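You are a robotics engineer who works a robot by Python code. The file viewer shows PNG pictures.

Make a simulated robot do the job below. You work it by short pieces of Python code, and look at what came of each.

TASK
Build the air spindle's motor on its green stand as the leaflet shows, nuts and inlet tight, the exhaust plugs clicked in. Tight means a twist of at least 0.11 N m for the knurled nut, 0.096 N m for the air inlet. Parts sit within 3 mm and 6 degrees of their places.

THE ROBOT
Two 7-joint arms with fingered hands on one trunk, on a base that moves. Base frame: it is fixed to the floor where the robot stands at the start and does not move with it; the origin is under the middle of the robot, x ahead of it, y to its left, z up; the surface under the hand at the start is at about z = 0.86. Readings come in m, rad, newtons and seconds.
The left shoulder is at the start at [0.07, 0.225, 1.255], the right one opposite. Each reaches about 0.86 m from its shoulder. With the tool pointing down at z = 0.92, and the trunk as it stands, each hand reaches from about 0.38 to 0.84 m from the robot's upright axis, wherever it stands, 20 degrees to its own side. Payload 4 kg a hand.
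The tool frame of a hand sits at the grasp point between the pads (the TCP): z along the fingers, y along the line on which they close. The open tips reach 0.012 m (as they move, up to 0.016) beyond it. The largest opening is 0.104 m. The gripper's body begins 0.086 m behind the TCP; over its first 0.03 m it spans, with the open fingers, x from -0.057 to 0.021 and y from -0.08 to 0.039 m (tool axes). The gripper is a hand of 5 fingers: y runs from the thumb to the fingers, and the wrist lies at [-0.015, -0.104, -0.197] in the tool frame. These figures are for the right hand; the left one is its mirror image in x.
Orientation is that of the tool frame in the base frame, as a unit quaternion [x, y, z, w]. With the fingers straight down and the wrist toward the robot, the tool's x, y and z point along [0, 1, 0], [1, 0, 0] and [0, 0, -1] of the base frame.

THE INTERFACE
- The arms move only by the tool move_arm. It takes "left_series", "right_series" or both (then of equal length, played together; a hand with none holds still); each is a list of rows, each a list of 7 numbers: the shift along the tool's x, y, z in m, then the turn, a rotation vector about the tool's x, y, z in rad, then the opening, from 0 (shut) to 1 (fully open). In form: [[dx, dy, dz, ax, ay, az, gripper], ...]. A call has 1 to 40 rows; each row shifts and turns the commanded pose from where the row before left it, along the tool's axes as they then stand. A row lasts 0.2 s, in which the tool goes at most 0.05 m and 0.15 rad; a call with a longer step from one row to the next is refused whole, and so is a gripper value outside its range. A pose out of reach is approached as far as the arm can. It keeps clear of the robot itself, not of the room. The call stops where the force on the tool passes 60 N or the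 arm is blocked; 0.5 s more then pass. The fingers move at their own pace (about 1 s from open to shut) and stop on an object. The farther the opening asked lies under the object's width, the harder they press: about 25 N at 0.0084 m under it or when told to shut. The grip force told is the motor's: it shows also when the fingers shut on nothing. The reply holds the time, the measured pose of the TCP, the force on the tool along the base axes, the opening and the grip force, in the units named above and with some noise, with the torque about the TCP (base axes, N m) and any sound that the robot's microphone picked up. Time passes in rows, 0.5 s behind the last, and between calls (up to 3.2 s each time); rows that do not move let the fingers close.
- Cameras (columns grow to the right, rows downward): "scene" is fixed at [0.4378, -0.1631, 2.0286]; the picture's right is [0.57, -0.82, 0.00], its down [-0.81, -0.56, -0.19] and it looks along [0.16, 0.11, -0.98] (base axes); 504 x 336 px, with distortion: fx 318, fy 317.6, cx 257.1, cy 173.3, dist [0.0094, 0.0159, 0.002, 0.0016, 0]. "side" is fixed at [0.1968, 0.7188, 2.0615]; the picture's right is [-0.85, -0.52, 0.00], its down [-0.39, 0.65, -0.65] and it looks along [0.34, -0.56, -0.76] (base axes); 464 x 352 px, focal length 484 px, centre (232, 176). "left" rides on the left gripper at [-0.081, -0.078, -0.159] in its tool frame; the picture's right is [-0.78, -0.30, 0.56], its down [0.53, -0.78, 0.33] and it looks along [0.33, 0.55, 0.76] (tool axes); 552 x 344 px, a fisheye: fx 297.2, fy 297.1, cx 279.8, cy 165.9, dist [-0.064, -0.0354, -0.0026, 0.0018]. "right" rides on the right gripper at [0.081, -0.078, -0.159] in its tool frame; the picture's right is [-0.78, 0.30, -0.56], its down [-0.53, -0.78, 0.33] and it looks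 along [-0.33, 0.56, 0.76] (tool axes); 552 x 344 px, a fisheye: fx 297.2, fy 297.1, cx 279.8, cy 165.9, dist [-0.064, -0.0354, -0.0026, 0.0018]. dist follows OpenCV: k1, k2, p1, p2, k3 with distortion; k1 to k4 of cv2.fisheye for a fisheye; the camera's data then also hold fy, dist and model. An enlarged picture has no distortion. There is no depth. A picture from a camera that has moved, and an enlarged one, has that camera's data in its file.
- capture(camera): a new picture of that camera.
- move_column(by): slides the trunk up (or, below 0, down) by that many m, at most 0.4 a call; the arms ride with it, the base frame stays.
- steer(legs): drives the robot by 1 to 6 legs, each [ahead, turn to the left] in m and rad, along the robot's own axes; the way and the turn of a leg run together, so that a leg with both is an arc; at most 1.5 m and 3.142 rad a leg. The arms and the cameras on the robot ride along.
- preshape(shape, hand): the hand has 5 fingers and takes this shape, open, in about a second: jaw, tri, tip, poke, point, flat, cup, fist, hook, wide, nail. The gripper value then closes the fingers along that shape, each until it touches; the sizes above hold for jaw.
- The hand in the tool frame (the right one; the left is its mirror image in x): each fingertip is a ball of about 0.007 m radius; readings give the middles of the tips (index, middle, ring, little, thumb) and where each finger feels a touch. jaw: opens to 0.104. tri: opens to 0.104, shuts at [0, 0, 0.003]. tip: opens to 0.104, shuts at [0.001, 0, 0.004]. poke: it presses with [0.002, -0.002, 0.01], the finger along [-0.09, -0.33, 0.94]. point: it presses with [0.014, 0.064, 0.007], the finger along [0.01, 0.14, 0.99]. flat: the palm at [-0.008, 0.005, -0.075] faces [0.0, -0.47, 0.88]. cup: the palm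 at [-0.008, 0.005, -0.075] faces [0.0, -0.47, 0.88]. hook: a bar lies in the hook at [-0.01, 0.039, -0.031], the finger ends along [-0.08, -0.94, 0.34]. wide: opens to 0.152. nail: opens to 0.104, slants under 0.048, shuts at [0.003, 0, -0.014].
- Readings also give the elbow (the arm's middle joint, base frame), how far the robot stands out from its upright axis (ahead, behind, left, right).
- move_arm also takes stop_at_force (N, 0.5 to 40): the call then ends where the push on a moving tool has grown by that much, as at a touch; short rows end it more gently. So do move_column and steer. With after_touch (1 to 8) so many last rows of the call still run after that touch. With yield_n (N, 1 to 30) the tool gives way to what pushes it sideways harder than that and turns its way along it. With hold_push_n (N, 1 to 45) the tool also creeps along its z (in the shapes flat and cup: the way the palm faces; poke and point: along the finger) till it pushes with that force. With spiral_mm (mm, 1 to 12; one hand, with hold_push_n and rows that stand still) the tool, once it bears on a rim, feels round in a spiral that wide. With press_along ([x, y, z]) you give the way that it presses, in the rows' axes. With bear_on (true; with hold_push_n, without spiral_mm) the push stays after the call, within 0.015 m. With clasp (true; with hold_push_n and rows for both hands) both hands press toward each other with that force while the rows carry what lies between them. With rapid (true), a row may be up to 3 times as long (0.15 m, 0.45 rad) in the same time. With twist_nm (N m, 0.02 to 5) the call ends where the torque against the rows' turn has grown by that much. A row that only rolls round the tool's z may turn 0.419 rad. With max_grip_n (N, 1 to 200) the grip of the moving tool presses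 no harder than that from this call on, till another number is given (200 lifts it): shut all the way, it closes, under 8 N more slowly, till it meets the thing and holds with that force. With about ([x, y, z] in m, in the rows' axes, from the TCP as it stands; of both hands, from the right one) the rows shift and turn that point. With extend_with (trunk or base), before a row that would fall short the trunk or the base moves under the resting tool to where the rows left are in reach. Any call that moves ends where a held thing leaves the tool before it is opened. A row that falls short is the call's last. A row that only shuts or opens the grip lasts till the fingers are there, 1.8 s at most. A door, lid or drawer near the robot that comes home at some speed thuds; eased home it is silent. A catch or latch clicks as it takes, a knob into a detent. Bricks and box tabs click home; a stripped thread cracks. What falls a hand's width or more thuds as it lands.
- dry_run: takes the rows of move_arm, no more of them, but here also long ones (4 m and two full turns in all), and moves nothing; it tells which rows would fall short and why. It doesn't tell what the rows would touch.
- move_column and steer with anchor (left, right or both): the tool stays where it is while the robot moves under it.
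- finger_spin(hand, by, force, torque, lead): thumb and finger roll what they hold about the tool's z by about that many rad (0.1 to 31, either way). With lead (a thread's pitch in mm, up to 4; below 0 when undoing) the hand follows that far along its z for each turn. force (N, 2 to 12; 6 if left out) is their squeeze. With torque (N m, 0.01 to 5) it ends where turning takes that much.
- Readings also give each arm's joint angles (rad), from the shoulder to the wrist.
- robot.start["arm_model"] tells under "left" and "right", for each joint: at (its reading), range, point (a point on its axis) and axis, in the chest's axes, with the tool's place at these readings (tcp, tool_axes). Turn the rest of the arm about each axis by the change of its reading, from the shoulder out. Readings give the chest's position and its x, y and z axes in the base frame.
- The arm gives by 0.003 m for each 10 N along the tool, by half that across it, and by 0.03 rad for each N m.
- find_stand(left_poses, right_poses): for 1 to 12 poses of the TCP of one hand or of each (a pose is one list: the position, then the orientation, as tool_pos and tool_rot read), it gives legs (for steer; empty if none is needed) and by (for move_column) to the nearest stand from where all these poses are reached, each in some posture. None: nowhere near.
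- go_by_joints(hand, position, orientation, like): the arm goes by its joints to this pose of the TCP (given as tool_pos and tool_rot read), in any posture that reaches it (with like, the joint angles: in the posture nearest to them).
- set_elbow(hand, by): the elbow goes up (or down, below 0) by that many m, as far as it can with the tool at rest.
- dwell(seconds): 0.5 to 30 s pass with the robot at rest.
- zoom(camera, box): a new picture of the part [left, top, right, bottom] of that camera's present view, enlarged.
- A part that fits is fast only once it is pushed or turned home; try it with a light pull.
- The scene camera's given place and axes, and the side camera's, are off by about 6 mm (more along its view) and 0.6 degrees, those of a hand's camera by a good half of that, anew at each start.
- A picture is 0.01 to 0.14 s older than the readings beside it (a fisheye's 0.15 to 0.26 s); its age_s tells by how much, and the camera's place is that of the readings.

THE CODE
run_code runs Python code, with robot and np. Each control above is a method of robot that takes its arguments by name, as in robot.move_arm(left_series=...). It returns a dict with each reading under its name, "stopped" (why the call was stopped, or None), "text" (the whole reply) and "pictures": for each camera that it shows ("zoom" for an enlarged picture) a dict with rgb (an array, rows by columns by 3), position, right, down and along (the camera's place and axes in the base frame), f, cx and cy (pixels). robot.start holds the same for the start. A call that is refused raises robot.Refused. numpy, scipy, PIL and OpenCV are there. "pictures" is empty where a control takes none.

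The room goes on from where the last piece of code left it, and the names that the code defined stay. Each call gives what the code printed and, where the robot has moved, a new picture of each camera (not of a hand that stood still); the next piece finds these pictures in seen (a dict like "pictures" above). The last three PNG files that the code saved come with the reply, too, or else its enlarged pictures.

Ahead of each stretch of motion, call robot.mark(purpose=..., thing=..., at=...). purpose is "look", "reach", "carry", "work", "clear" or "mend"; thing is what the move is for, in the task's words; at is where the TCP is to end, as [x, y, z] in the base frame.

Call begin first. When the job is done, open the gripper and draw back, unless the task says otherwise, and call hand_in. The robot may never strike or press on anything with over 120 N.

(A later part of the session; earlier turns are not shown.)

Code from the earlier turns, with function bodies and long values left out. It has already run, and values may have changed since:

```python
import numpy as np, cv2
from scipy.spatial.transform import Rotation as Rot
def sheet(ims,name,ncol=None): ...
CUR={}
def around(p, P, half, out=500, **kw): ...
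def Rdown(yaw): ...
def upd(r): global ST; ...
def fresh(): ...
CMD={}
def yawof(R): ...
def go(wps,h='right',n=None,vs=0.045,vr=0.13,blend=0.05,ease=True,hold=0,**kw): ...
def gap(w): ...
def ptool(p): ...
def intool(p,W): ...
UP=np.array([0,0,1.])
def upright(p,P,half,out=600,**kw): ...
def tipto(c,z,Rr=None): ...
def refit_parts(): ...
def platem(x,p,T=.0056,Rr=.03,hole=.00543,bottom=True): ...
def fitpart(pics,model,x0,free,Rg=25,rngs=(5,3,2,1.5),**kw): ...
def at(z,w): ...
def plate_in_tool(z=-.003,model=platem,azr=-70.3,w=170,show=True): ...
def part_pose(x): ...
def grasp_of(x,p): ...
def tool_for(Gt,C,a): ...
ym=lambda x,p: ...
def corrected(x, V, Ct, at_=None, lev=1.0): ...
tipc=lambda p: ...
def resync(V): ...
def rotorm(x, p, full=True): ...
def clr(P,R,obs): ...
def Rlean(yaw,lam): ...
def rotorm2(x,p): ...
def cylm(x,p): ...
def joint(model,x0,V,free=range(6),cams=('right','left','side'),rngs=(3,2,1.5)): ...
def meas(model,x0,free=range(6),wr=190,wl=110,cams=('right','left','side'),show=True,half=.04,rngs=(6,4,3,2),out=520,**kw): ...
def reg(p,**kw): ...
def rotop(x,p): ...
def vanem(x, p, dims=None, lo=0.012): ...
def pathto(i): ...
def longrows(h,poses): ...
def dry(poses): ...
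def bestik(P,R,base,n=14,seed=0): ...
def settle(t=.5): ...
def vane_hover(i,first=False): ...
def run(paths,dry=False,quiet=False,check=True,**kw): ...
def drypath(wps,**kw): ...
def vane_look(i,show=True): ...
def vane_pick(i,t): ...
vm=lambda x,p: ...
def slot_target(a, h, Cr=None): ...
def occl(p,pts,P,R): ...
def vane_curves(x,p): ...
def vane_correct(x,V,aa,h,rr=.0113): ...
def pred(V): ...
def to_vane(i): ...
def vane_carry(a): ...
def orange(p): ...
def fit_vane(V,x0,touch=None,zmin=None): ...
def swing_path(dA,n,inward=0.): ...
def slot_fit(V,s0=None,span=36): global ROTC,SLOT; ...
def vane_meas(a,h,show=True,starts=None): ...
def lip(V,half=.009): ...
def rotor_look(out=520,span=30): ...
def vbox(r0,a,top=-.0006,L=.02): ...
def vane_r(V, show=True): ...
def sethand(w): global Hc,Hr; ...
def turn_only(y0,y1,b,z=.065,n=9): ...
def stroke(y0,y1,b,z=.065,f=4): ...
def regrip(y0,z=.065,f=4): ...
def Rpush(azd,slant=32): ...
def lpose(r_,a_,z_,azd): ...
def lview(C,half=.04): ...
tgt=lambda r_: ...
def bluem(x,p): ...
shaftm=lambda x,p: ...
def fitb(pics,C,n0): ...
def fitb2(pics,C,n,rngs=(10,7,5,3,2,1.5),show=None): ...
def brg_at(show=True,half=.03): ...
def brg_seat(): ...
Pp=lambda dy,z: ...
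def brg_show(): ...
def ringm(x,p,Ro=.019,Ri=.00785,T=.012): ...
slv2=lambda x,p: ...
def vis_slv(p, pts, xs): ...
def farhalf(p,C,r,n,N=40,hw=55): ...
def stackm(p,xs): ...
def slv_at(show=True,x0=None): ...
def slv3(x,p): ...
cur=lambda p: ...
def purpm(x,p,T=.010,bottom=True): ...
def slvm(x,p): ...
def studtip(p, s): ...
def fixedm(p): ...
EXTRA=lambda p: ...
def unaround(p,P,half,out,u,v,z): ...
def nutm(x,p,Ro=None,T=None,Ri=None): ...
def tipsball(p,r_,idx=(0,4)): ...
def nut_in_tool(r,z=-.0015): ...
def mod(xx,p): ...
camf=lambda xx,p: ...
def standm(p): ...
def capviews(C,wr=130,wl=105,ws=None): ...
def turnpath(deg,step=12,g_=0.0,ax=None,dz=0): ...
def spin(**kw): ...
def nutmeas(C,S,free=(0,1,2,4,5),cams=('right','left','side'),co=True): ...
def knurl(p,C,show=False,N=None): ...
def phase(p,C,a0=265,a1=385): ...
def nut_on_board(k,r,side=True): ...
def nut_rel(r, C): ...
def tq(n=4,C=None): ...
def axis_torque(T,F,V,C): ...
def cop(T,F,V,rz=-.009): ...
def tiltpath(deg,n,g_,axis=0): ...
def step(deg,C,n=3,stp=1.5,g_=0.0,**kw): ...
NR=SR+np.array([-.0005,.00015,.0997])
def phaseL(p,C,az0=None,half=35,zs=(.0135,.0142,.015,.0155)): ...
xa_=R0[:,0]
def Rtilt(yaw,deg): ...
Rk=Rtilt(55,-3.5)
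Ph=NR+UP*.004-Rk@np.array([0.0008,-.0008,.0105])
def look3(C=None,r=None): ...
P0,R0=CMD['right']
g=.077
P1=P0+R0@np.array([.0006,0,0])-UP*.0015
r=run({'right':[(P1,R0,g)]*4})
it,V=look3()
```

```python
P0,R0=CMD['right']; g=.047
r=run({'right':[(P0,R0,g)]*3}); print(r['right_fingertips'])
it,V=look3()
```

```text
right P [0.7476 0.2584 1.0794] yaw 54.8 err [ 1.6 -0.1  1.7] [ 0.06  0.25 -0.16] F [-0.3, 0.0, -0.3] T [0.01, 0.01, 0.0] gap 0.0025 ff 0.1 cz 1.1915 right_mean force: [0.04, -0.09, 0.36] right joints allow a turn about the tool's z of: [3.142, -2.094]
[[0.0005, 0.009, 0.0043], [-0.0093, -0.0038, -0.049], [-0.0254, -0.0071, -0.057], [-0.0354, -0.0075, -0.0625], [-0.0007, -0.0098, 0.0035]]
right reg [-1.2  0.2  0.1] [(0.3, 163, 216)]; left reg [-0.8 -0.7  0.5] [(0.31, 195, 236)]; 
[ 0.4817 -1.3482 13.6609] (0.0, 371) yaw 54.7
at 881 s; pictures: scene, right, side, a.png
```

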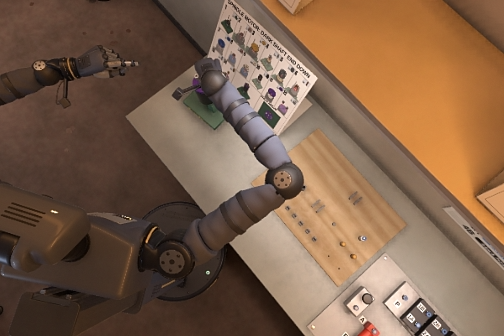

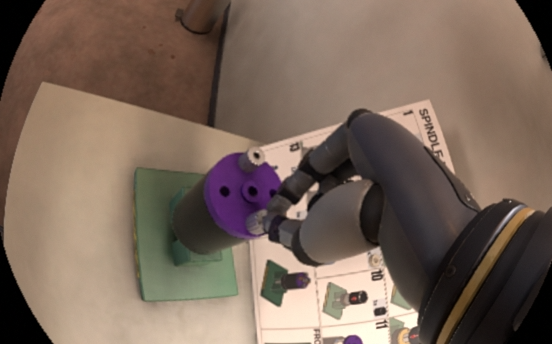

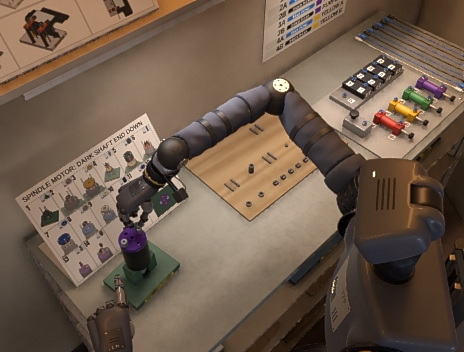

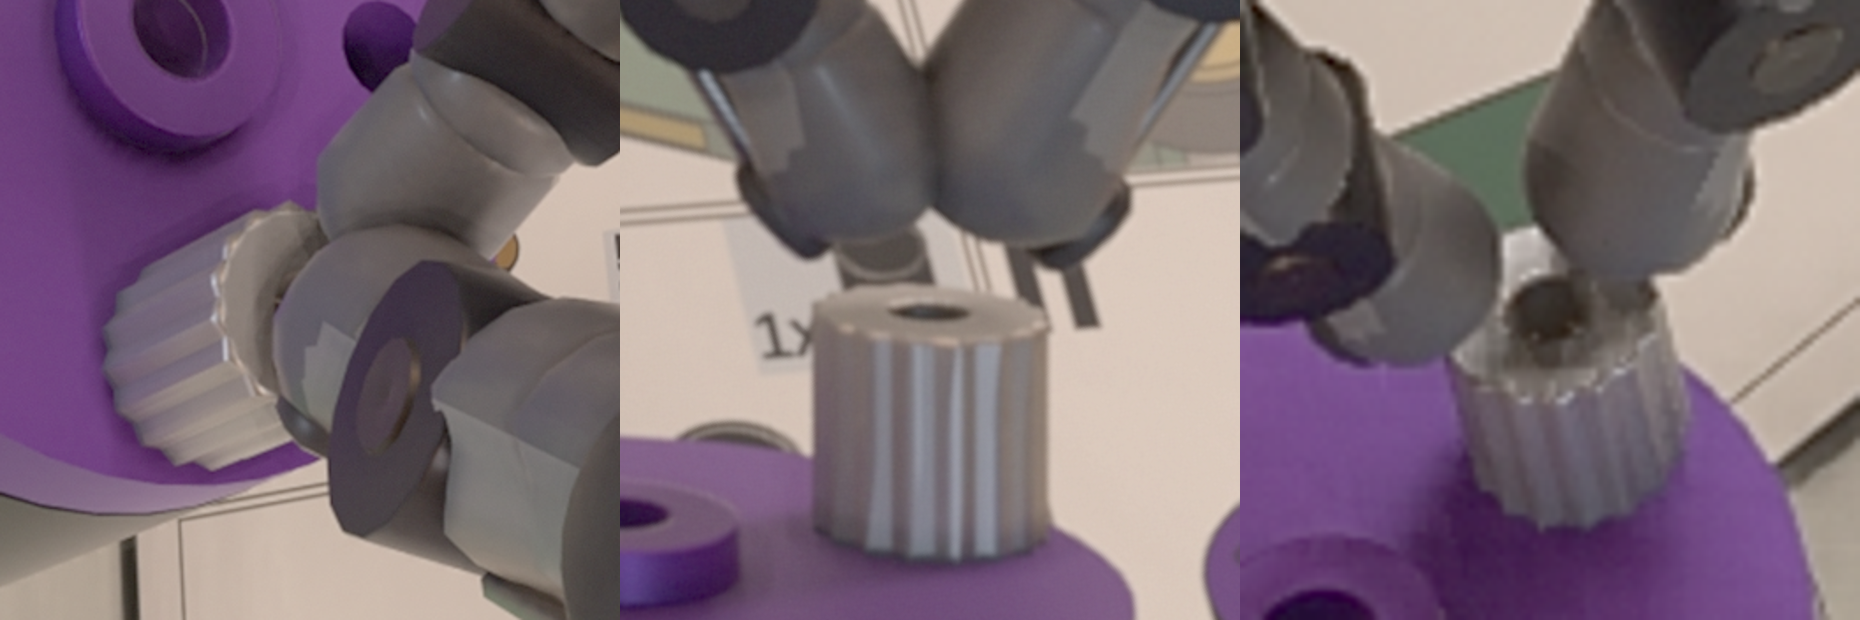

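```python
r=upd(robot.dwell(seconds=.6)); print(r['right_fingertips'],r['right_finger_gap'])
it,V=look3()
```

```text
[[0.0005, 0.009, 0.0043], [-0.0092, -0.0039, -0.0463], [-0.0249, -0.0068, -0.055], [-0.0355, -0.008, -0.0618], [0.0005, -0.0109, 0.0027]] 0.0066
right reg [-1.1  0.2  0.1] [(0.31, 158, 209)]; left reg [-0.8 -0.7  0.6] [(0.36, 193, 233)]; 
[ 0.4746 -1.405  13.5443] (0.1, 328) yaw 54.7
at 881 s; pictures: scene, right, side, a.png
```

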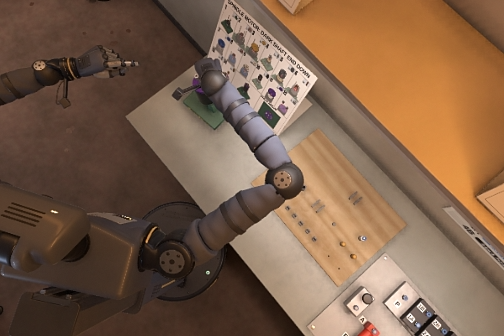

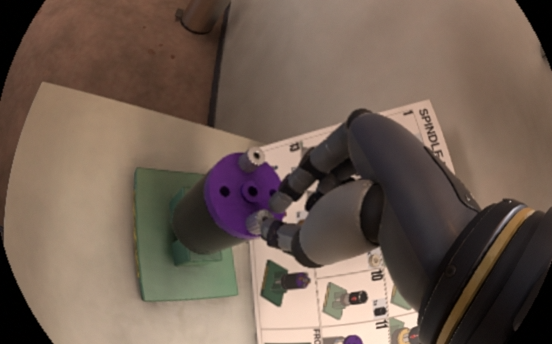

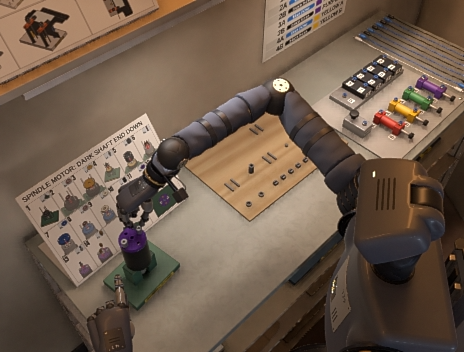

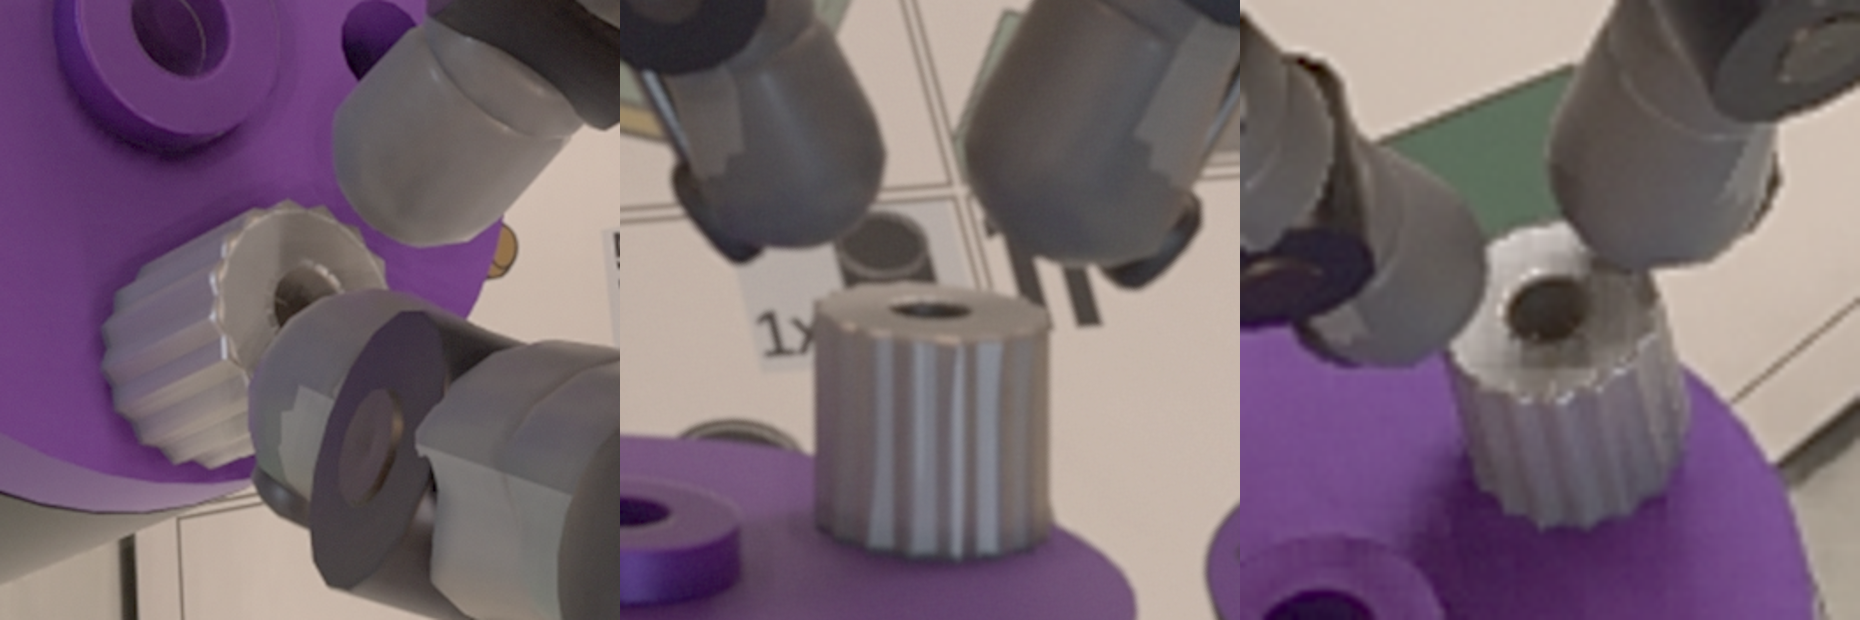

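```python
robot.mark(purpose='work',thing='knurled nut',at=list(np.round(NR+UP*.009,4)))
P0,R0=CMD['right']
r=run({'right':[(P0-UP*d,R0,g) for d in(.0015,.003,.004,.005,.006,.007)]},stop_at_force=3,check=False)
P0,R0=CMD['right']
r=run({'right':[(P0,R0,g)]*5},hold_push_n=12,bear_on=True)
def status(n=2,C=None,rz=-.009):
    C=NR if C is None else C
    T1,F1=tq(n); it,V=look3(C); c,Ft=cop(T1,F1,V,rz); print('cop-nut',np.round(c-it[:2]*1e3,1),'Ft',np.round(Ft,1),'axis T %.3f'%axis_torque(T1,F1,V,C)); return it,V,F1
it,V,F1=status()
```

```text
right P [0.7476 0.2578 1.0751] yaw 54.8 err [0. 0. 0.] [ 0.06  0.25 -0.16] F [-0.5, -0.1, 2.5] T [-0.09, -0.03, -0.04] gap 0.0048 ff 0.0 cz 1.1915 right_touch: [-, -, -, -, [0.0006, -0.0082, 0.0095]] right joints allow a turn about the tool's z of: [3.142, -2.094] stopped in row 6 (right hand): the force on the tool changed by as much as was asked; the commanded pose now lies on the row's line, as far along as the tool got
right P [0.7465 0.2596 1.0724] yaw 54.7 err [0. 0. 0.] [ 0.47  0.   -0.3 ] F [-1.5, -3.0, 13.0] T [-0.08, 0.04, -0.02] gap 0.0068 ff 8.9 cz 1.1918 right_mean force: [-0.33, -1.87, 9.23] right_still pressing with: 12 right_touch: [[0.0, 0.006, 0.0085], -, -, -, [-0.0004, -0.0068, 0.0081]] right joints allow a turn about the tool's z of: [3.142, -2.094]
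Tz [-0.01  0.02] mean [-0.02   0.035  0.005] F [-0.4 -2.6 12.7] tips [0.0018, 0.0057, 0.0022] [-0.0005, -0.0068, 0.0019] ff 5.0 [[0.0009, 0.0054, 0.009], None, None, None, [-0.0009, -0.0061, 0.0075]]
right reg [-1.  -0.3 -0.2] [(0.24, 156, 203)]; left reg [-2.6  0.5  1.4] [(0.37, 188, 227)]; 
[-0.2333 -1.0135  7.6742] (0.4, 395) yaw 54.7
cop-nut [ 2.4 -0.8] Ft [ -1.2  -1.4 -12.8] axis T 0.005
at 886 s; pictures: scene, right, side, a.png
```

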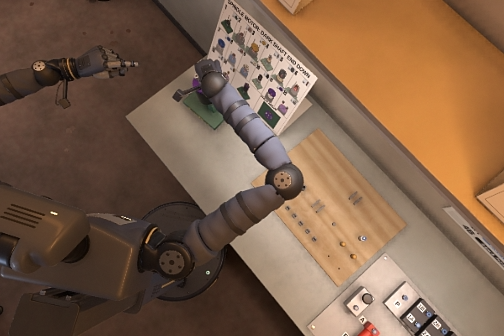

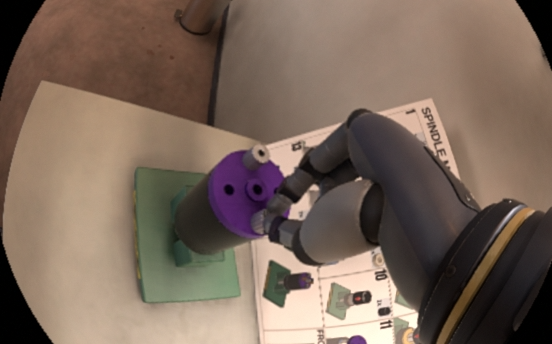

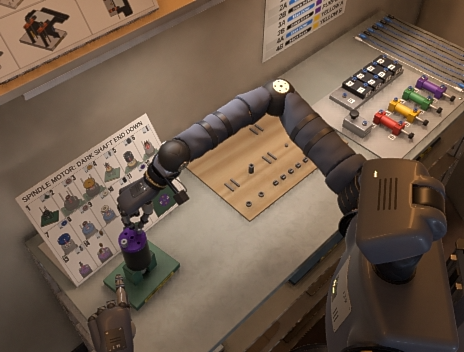

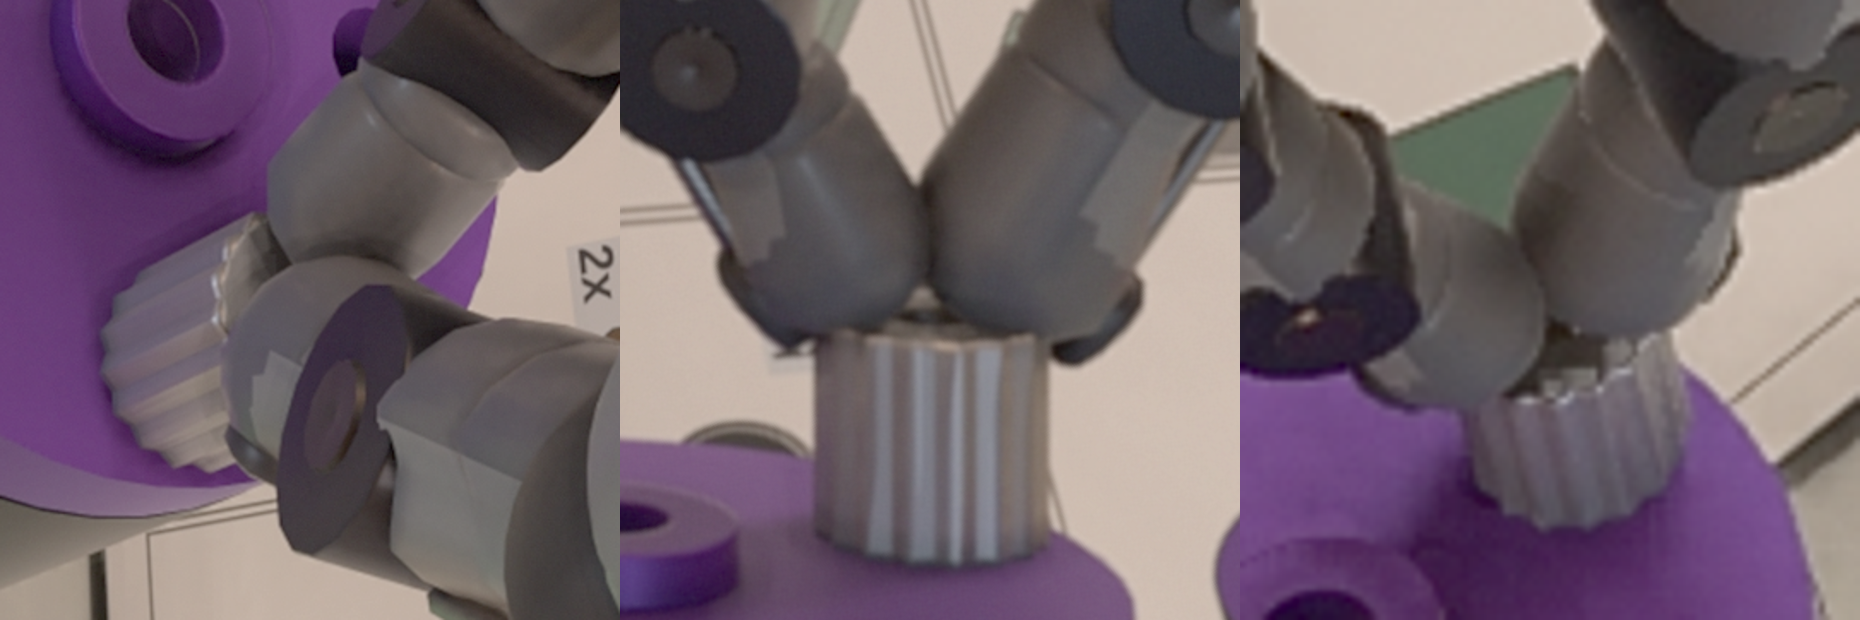

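```python
P0,R0=CMD['right']
r=run({'right':[(P0,R0,g)]*6},hold_push_n=28,bear_on=True)
it,V,F1=status()
```

```text
right P [0.7464 0.2598 1.0719] yaw 54.7 err [0. 0. 0.] [0. 0. 0.] F [-1.6, -6.5, 27.7] T [-0.12, 0.07, -0.08] gap 0.0082 ff 10.1 cz 1.1924 right_mean force: [-0.62, -5.1, 24.64] right_still pressing with: 28 right_touch: [[0.0003, 0.0061, 0.0081], -, -, -, [-0.0011, -0.008, 0.0075]] right joints allow a turn about the tool's z of: [3.142, -2.094]
Tz [-0.03 -0.05] mean [-0.125  0.07  -0.04 ] F [-0.  -7.2 28. ] tips [0.0018, 0.0069, 0.0032] [-0.0014, -0.0063, 0.0012] ff 10.2 [[0.0015, 0.0065, 0.0094], None, None, None, [-0.0013, -0.0081, 0.0085]]
right reg [-1.7 -0.4  0.4] [(0.25, 154, 203)]; left reg [-2.2 -1.3  0.9] [(0.35, 197, 235)]; 
[-0.0533 -0.8721  7.2606] (1.1, 369) yaw 54.6
cop-nut [ 0.9 -3. ] Ft [ -4.2  -3.7 -28.4] axis T -0.041
at 889 s; pictures: scene, side, a.png
```

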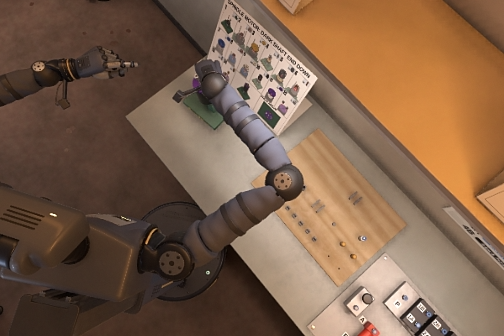

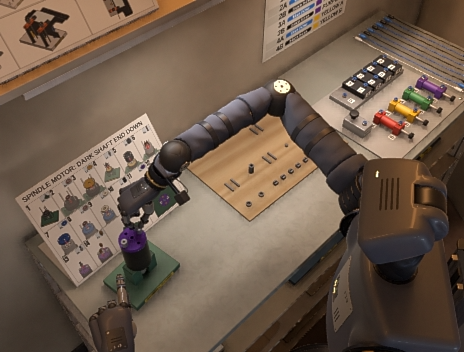

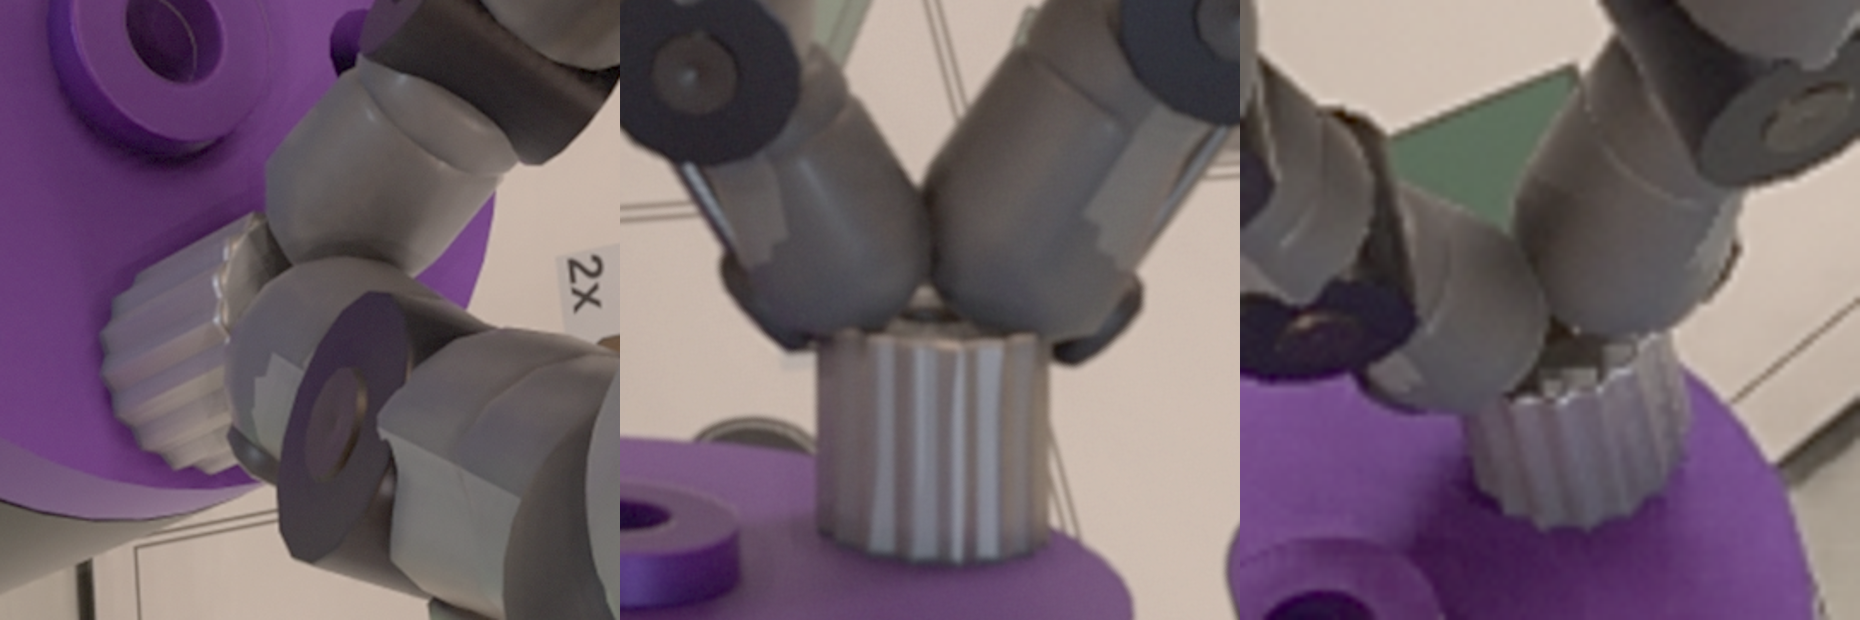

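```python
def addshift(pth,d): n=len(pth); return [(P+np.array(d)*(i+1)/n,R,g_) for i,(P,R,g_) in enumerate(pth)]
pth=addshift(tiltpath(1.5,4,g),[0,-.0045,0]); pth+= [pth[-1]]*3
r=run({'right':pth},hold_push_n=42,bear_on=True,check=False)
it,V,F1=status()
```

```text
right P [0.7459 0.2577 1.0722] yaw 55.1 err [0. 0. 0.] [0. 0. 0.] F [-0.2, -3.8, 41.2] T [0.03, 0.02, -0.04] gap 0.0082 ff 9.8 cz 1.1914 right_mean force: [-0.08, -2.82, 41.84] right_still pressing with: 42 right_touch: [[0.0012, 0.0067, 0.0089], -, -, -, [-0.001, -0.0073, 0.0078]] right joints allow a turn about the tool's z of: [3.142, -2.094]
Tz [-0.02 -0.03] mean [-0.015  0.    -0.025] F [-0.2 -2.6 41.3] tips [0.0018, 0.0076, 0.0029] [-0.0008, -0.0056, 0.0013] ff 8.6 [[0.0004, 0.0067, 0.0093], None, None, None, [-0.0007, -0.0075, 0.0083]]
right reg [-1.7  1.   0.9] [(0.27, 158, 214)]; left reg [-2.3 -0.5  2. ] [(0.36, 203, 235)]; 
[-0.5027 -0.4555  7.4973] (1.1, 391) yaw 55.2
cop-nut [ 0.6 -0. ] Ft [ -1.5   0.9 -41.4] axis T -0.024
at 891 s; pictures: scene, side, a.png
```

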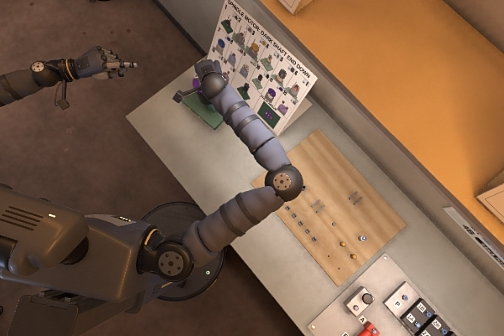

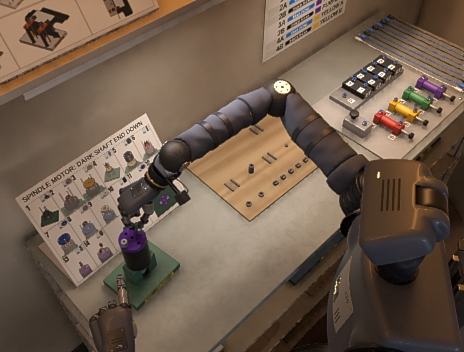

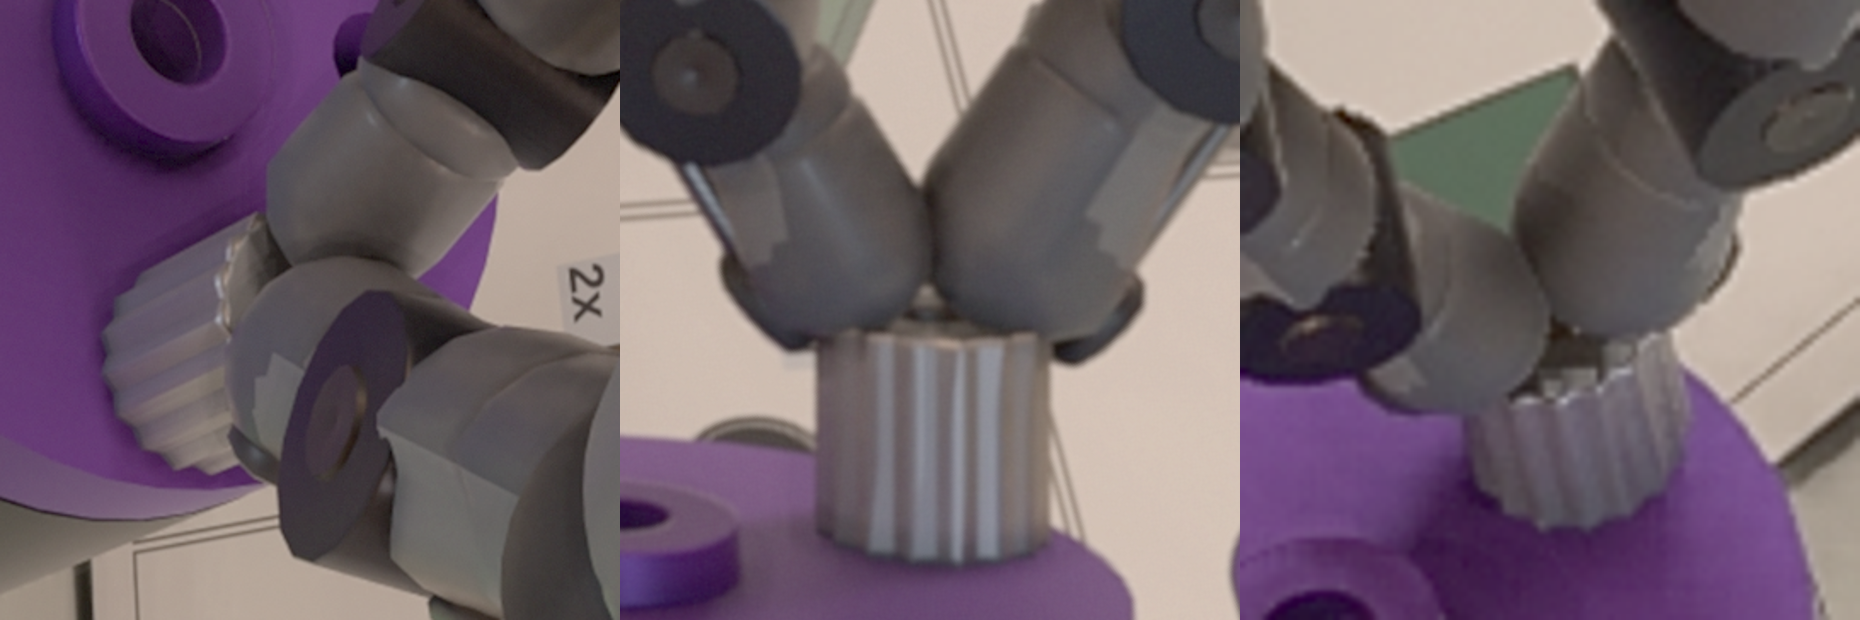

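```python
def ptwist(deg,F=42,shift=(0,0,0),tilt=0,stop=.17):
    P0,R0=CMD['right']; ax=P0+R0@np.array([it[0],it[1],it[2]])
    pth=addshift(turnpath(deg,step=1.7,g_=g,ax=ax),shift)
    if tilt:
        n=len(pth); pth=[(P,Rot.from_rotvec(R[:,0]*np.radians(tilt)*(i+1)/n).as_matrix()@R,g_) for i,(P,R,g_) in enumerate(pth)]
    return run({'right':pth},hold_push_n=F,bear_on=True,twist_nm=stop,check=False)
r=ptwist(-10,shift=(0,-.0007,0))
it,V,F1=status(4)
```

```text
right P [0.7441 0.2597 1.0725] yaw 45.3 err [0. 0. 0.] [-0.12 -0.07  0.23] F [0.5, 1.3, 40.6] T [0.05, -0.05, 0.02] gap 0.0078 ff 10.0 cz 1.1919 right_still pressing with: 42 right_touch: [[0.0008, 0.0072, 0.0082], -, -, -, [-0.0027, -0.0085, 0.0084]] right joints allow a turn about the tool's z of: [2.967, -2.269]
Tz [0.03 0.02 0.04 0.03] mean [ 0.053 -0.035  0.03 ] F [-1.1  0.4 41.6] tips [0.0008, 0.0066, 0.0028] [-0.0021, -0.0064, 0.0012] ff 12.2 [[0.0014, 0.0076, 0.0092], None, None, None, [-0.002, -0.0078, 0.0075]]
right reg [-3.   1.   0.3] [(0.32, 158, 211)]; left reg [-2.4  0.4  1.5] [(0.38, 200, 234)]; 
[-1.6043 -0.3136  6.9309] (0.3, 404) yaw 45.2
cop-nut [1.7 1.2] Ft [  0.8   2.6 -41.6] axis T 0.031
at 895 s; pictures: scene, right, side, a.png
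```

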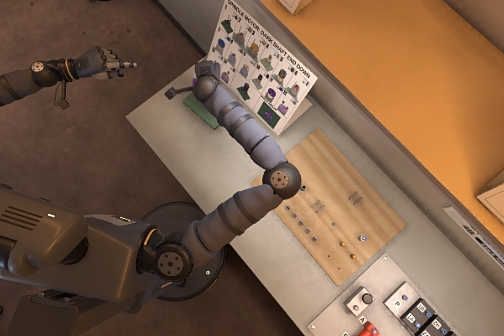

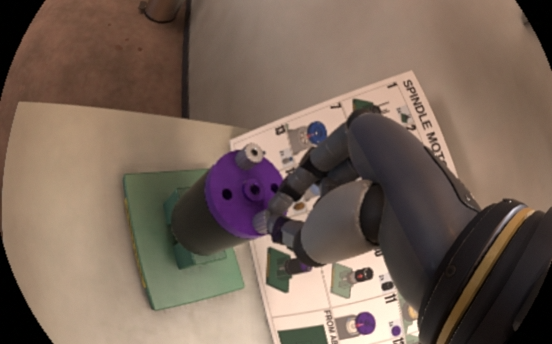

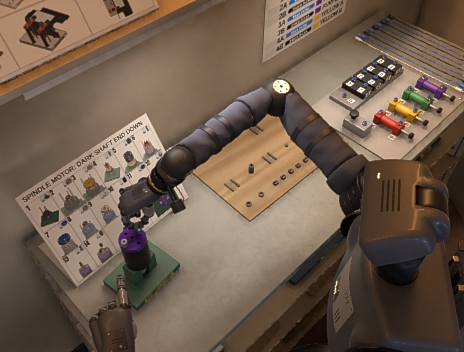

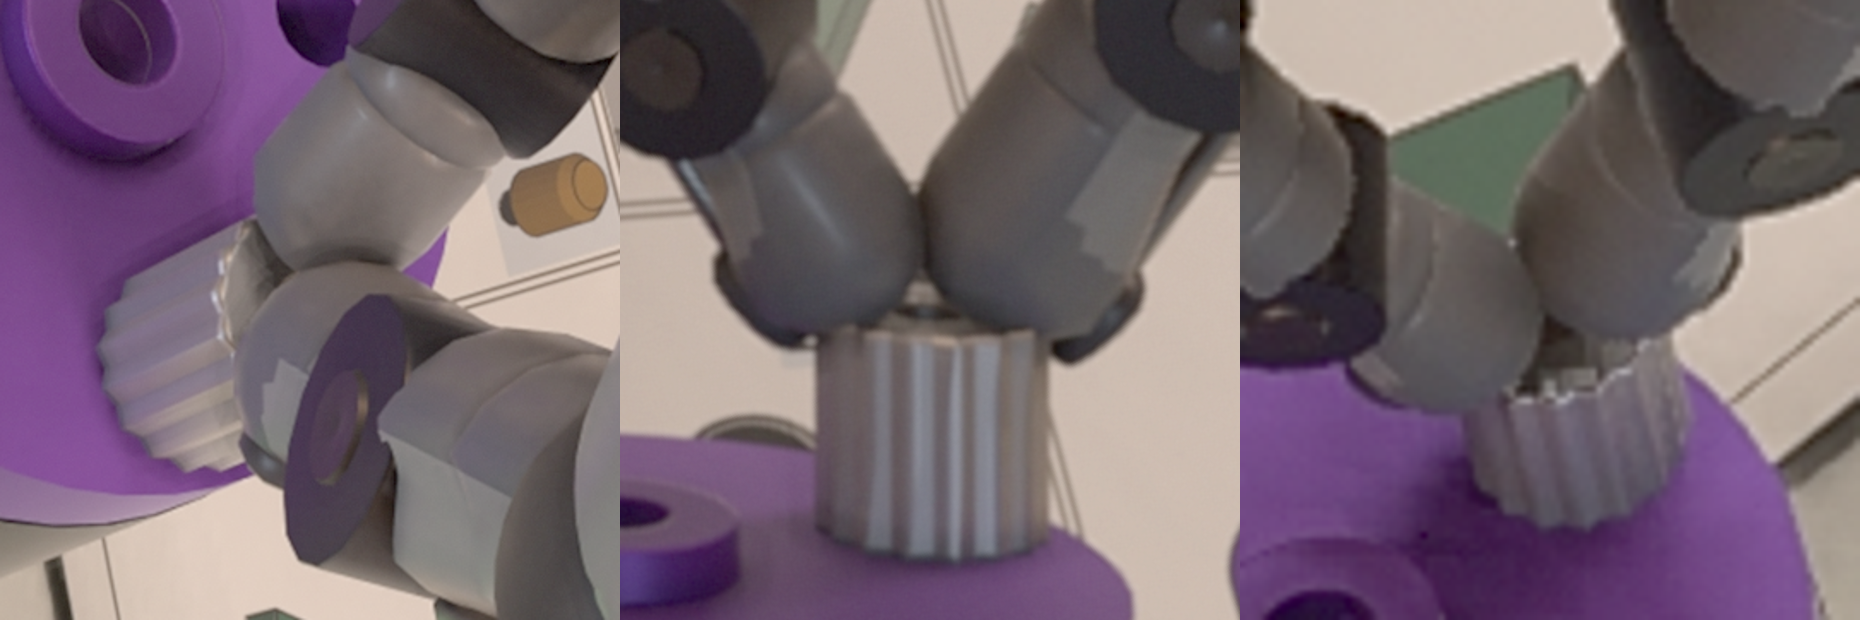

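```python
r=ptwist(-14)
it,V,F1=status(4)
```

```text
right P [0.7457 0.2592 1.073 ] yaw 31.6 err [0. 0. 0.] [-0.17 -0.16  0.47] F [-1.5, 3.8, 43.9] T [0.0, -0.04, 0.05] gap 0.0077 ff 8.7 cz 1.1915 right_still pressing with: 42 right_touch: [[0.0004, 0.0068, 0.0086], -, -, -, [-0.0023, -0.0081, 0.0083]] right joints allow a turn about the tool's z of: [2.618, -2.618]
Tz [0.09 0.07 0.05 0.07] mean [ 0.065 -0.035  0.07 ] F [-0.6  2.5 42.1] tips [0.003, 0.0066, 0.0015] [-0.0045, -0.0059, 0.0015] ff 12.9 [[-0.0002, 0.0072, 0.0092], None, None, None, [-0.0023, -0.0077, 0.008]]
right reg [-1.6 -0.5 -1.1] [(0.29, 159, 215)]; left reg [-0.8 -0.5  0.3] [(0.37, 212, 240)]; 
[-1.5286 -0.6474  6.797 ] (16.3, 423) yaw 31.6
cop-nut [2.  1.3] Ft [  2.1   4.1 -41.9] axis T 0.069
at 900 s; pictures: scene, right, side, a.png
```

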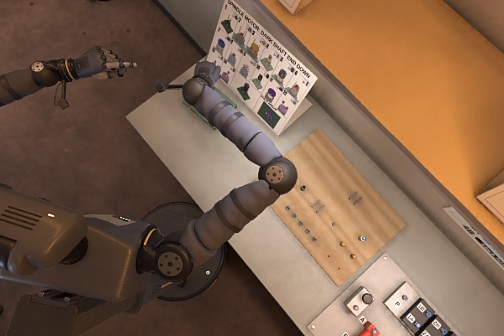

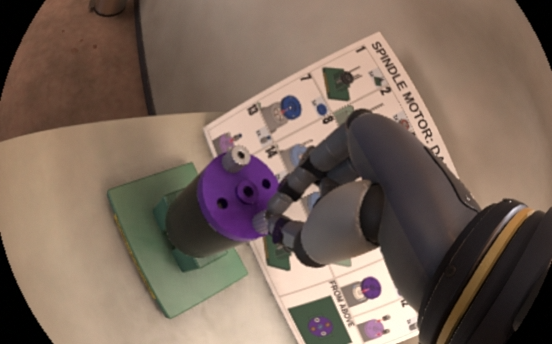

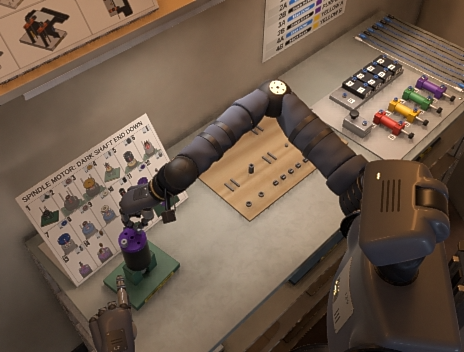

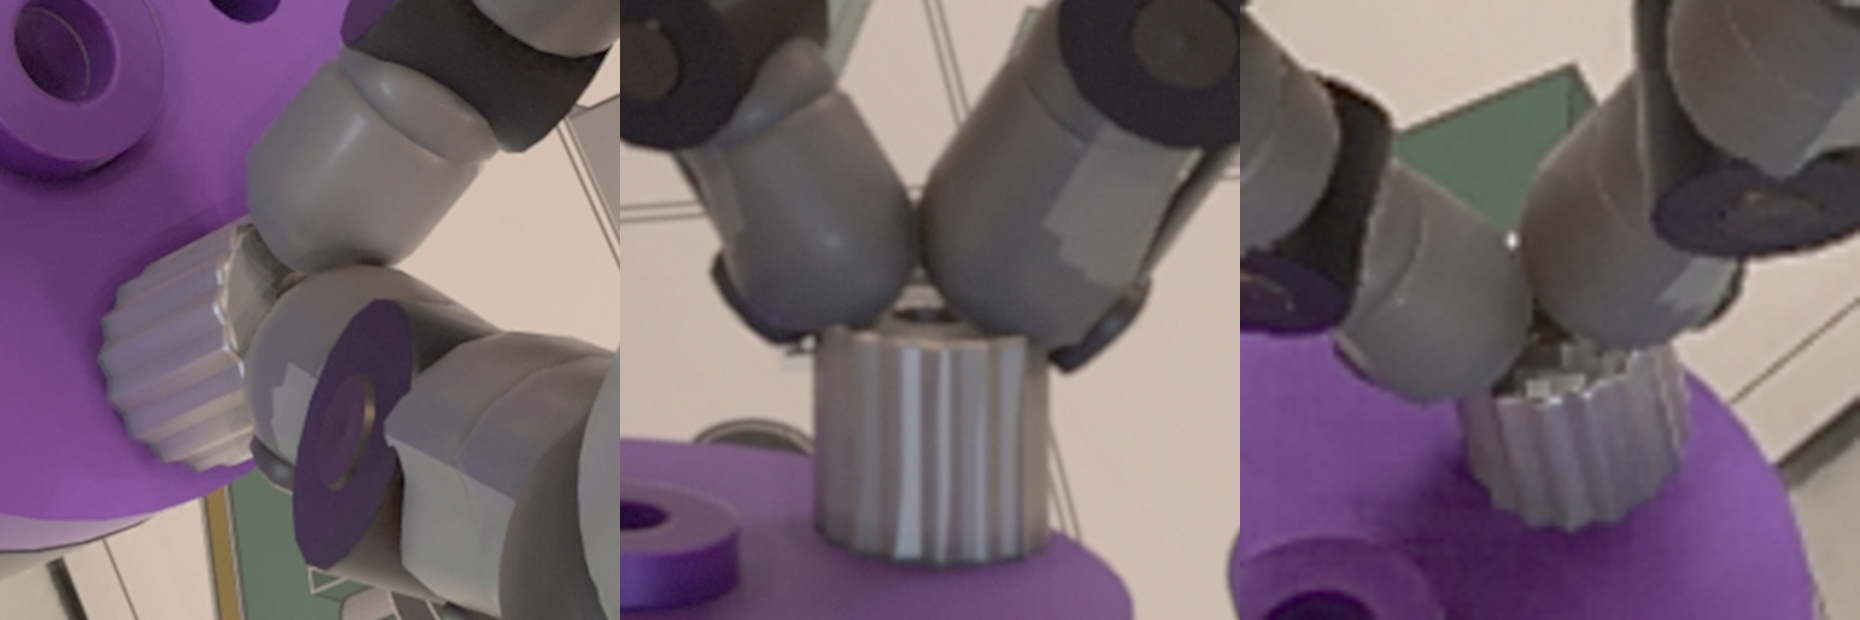

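```python
r=ptwist(-16,shift=(-.0003,.001,0),tilt=-.3)
it,V,F1=status(5)
```

```text
right P [0.7459 0.2611 1.0728] yaw 15.2 err [0. 0. 0.] [-0.52 -0.02  0.13] F [-1.1, 2.5, 42.3] T [-0.07, 0.04, 0.1] gap 0.0083 ff 10.1 cz 1.1915 right_still pressing with: 42 right_touch: [[0.0002, 0.0061, 0.0082], -, -, -, [-0.0056, -0.0084, 0.0088]] right joints allow a turn about the tool's z of: [2.443, -2.793]
Tz [0.12 0.12 0.15 0.11 0.11] mean [-0.022 -0.02   0.122] F [-1.4  2.4 41.5] tips [0.0016, 0.0067, 0.0017] [-0.0047, -0.0063, 0.0013] ff 9.7 [[0.0005, 0.0061, 0.0098], None, None, None, [-0.0052, -0.0079, 0.0077]]
right reg [-1.9 -1.2  0.2] [(0.28, 170, 223)]; left reg [-1.1  0.   0.3] [(0.37, 206, 234)]; 
[-2.3165 -1.3253  6.6478] (7.1, 308) yaw 15.4
cop-nut [1.2 1.1] Ft [  2.1   2.6 -41.4] axis T 0.126
at 905 s; pictures: scene, right, side, a.png
```

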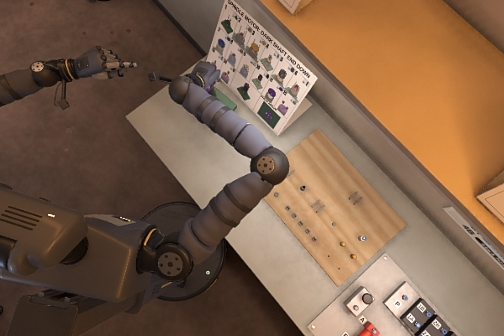

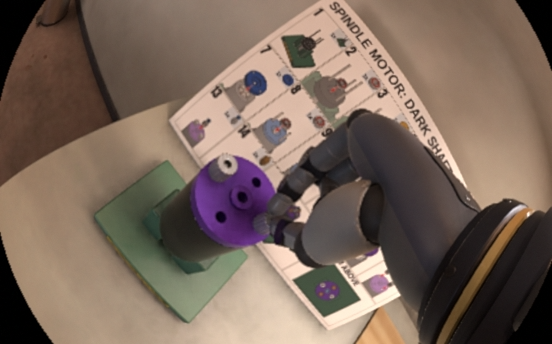

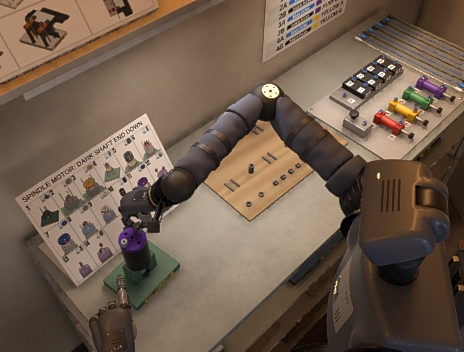

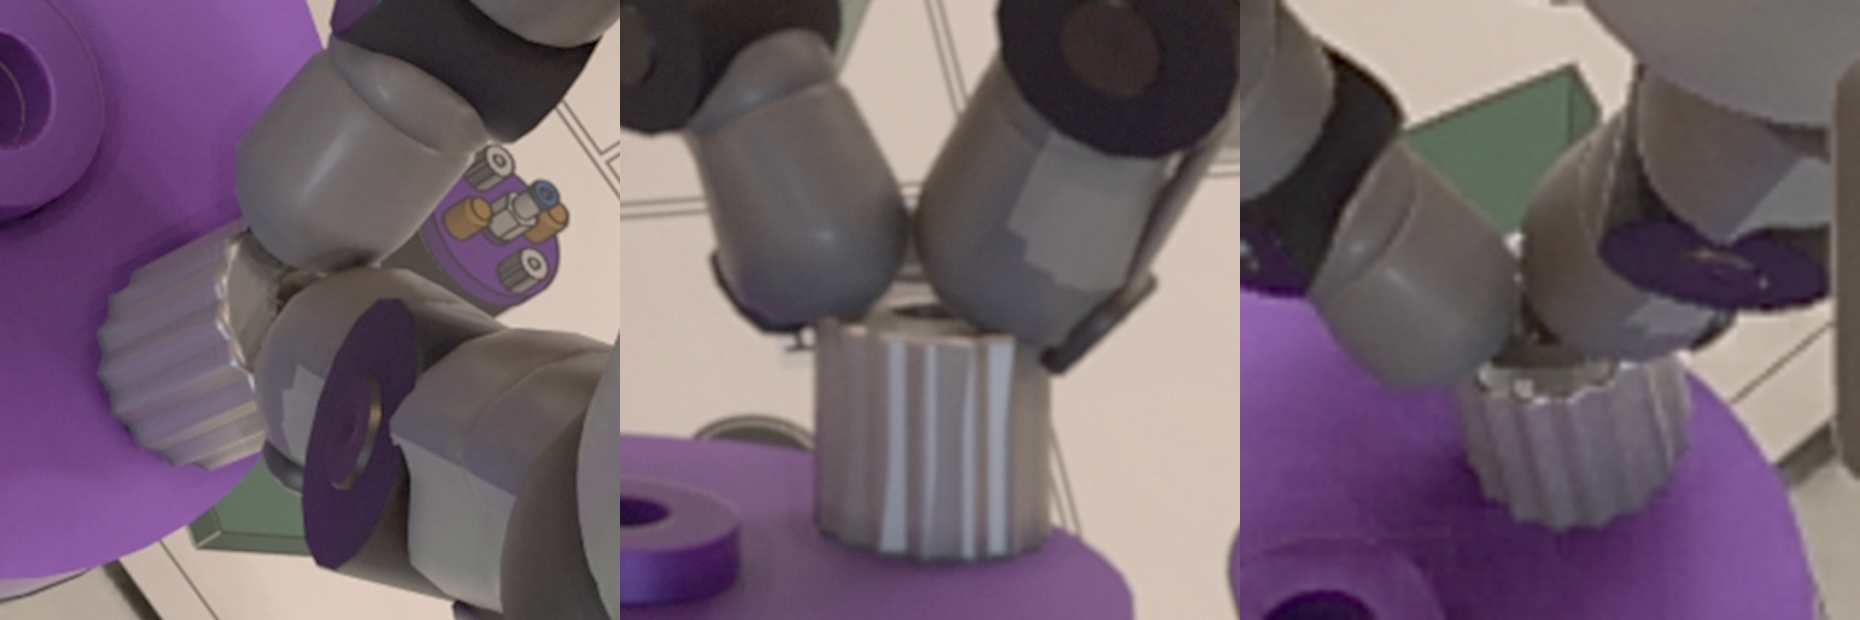

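```python
r=ptwist(-6,F=45,shift=(-.0003,.0003,0))
it,V,F1=status(5)
```

```text
right P [0.7466 0.2626 1.0731] yaw 9.6 err [0. 0. 0.] [0. 0. 0.] F [-0.2, 2.3, 45.3] T [-0.02, -0.05, 0.09] gap 0.0083 ff 9.9 cz 1.1915 right_still pressing with: 45 right_touch: [[0.0, 0.0052, 0.0091], -, -, -, [-0.0062, -0.0079, 0.0074]] right joints allow a turn about the tool's z of: [2.269, -2.967]
Tz [0.11 0.08 0.12 0.09 0.09] mean [-0.044 -0.038  0.098] F [ 0.4  4.2 45.5] tips [0.0016, 0.0067, 0.0017] [-0.0061, -0.007, 0.0011] ff 9.9 [[0.0006, 0.0064, 0.0083], None, None, None, [-0.0062, -0.0088, 0.0076]]
right reg [-1.  -0.2  0.4] [(0.25, 187, 235)]; left reg [-1.3  0.2  0.5] [(0.37, 208, 235)]; 
[-2.9342 -1.4882  6.3523] (6.8, 309) yaw 9.6
cop-nut [1.1 1.2] Ft [  3.5   4.9 -45.3] axis T 0.099
at 908 s; pictures: scene, right, side, a.png
```

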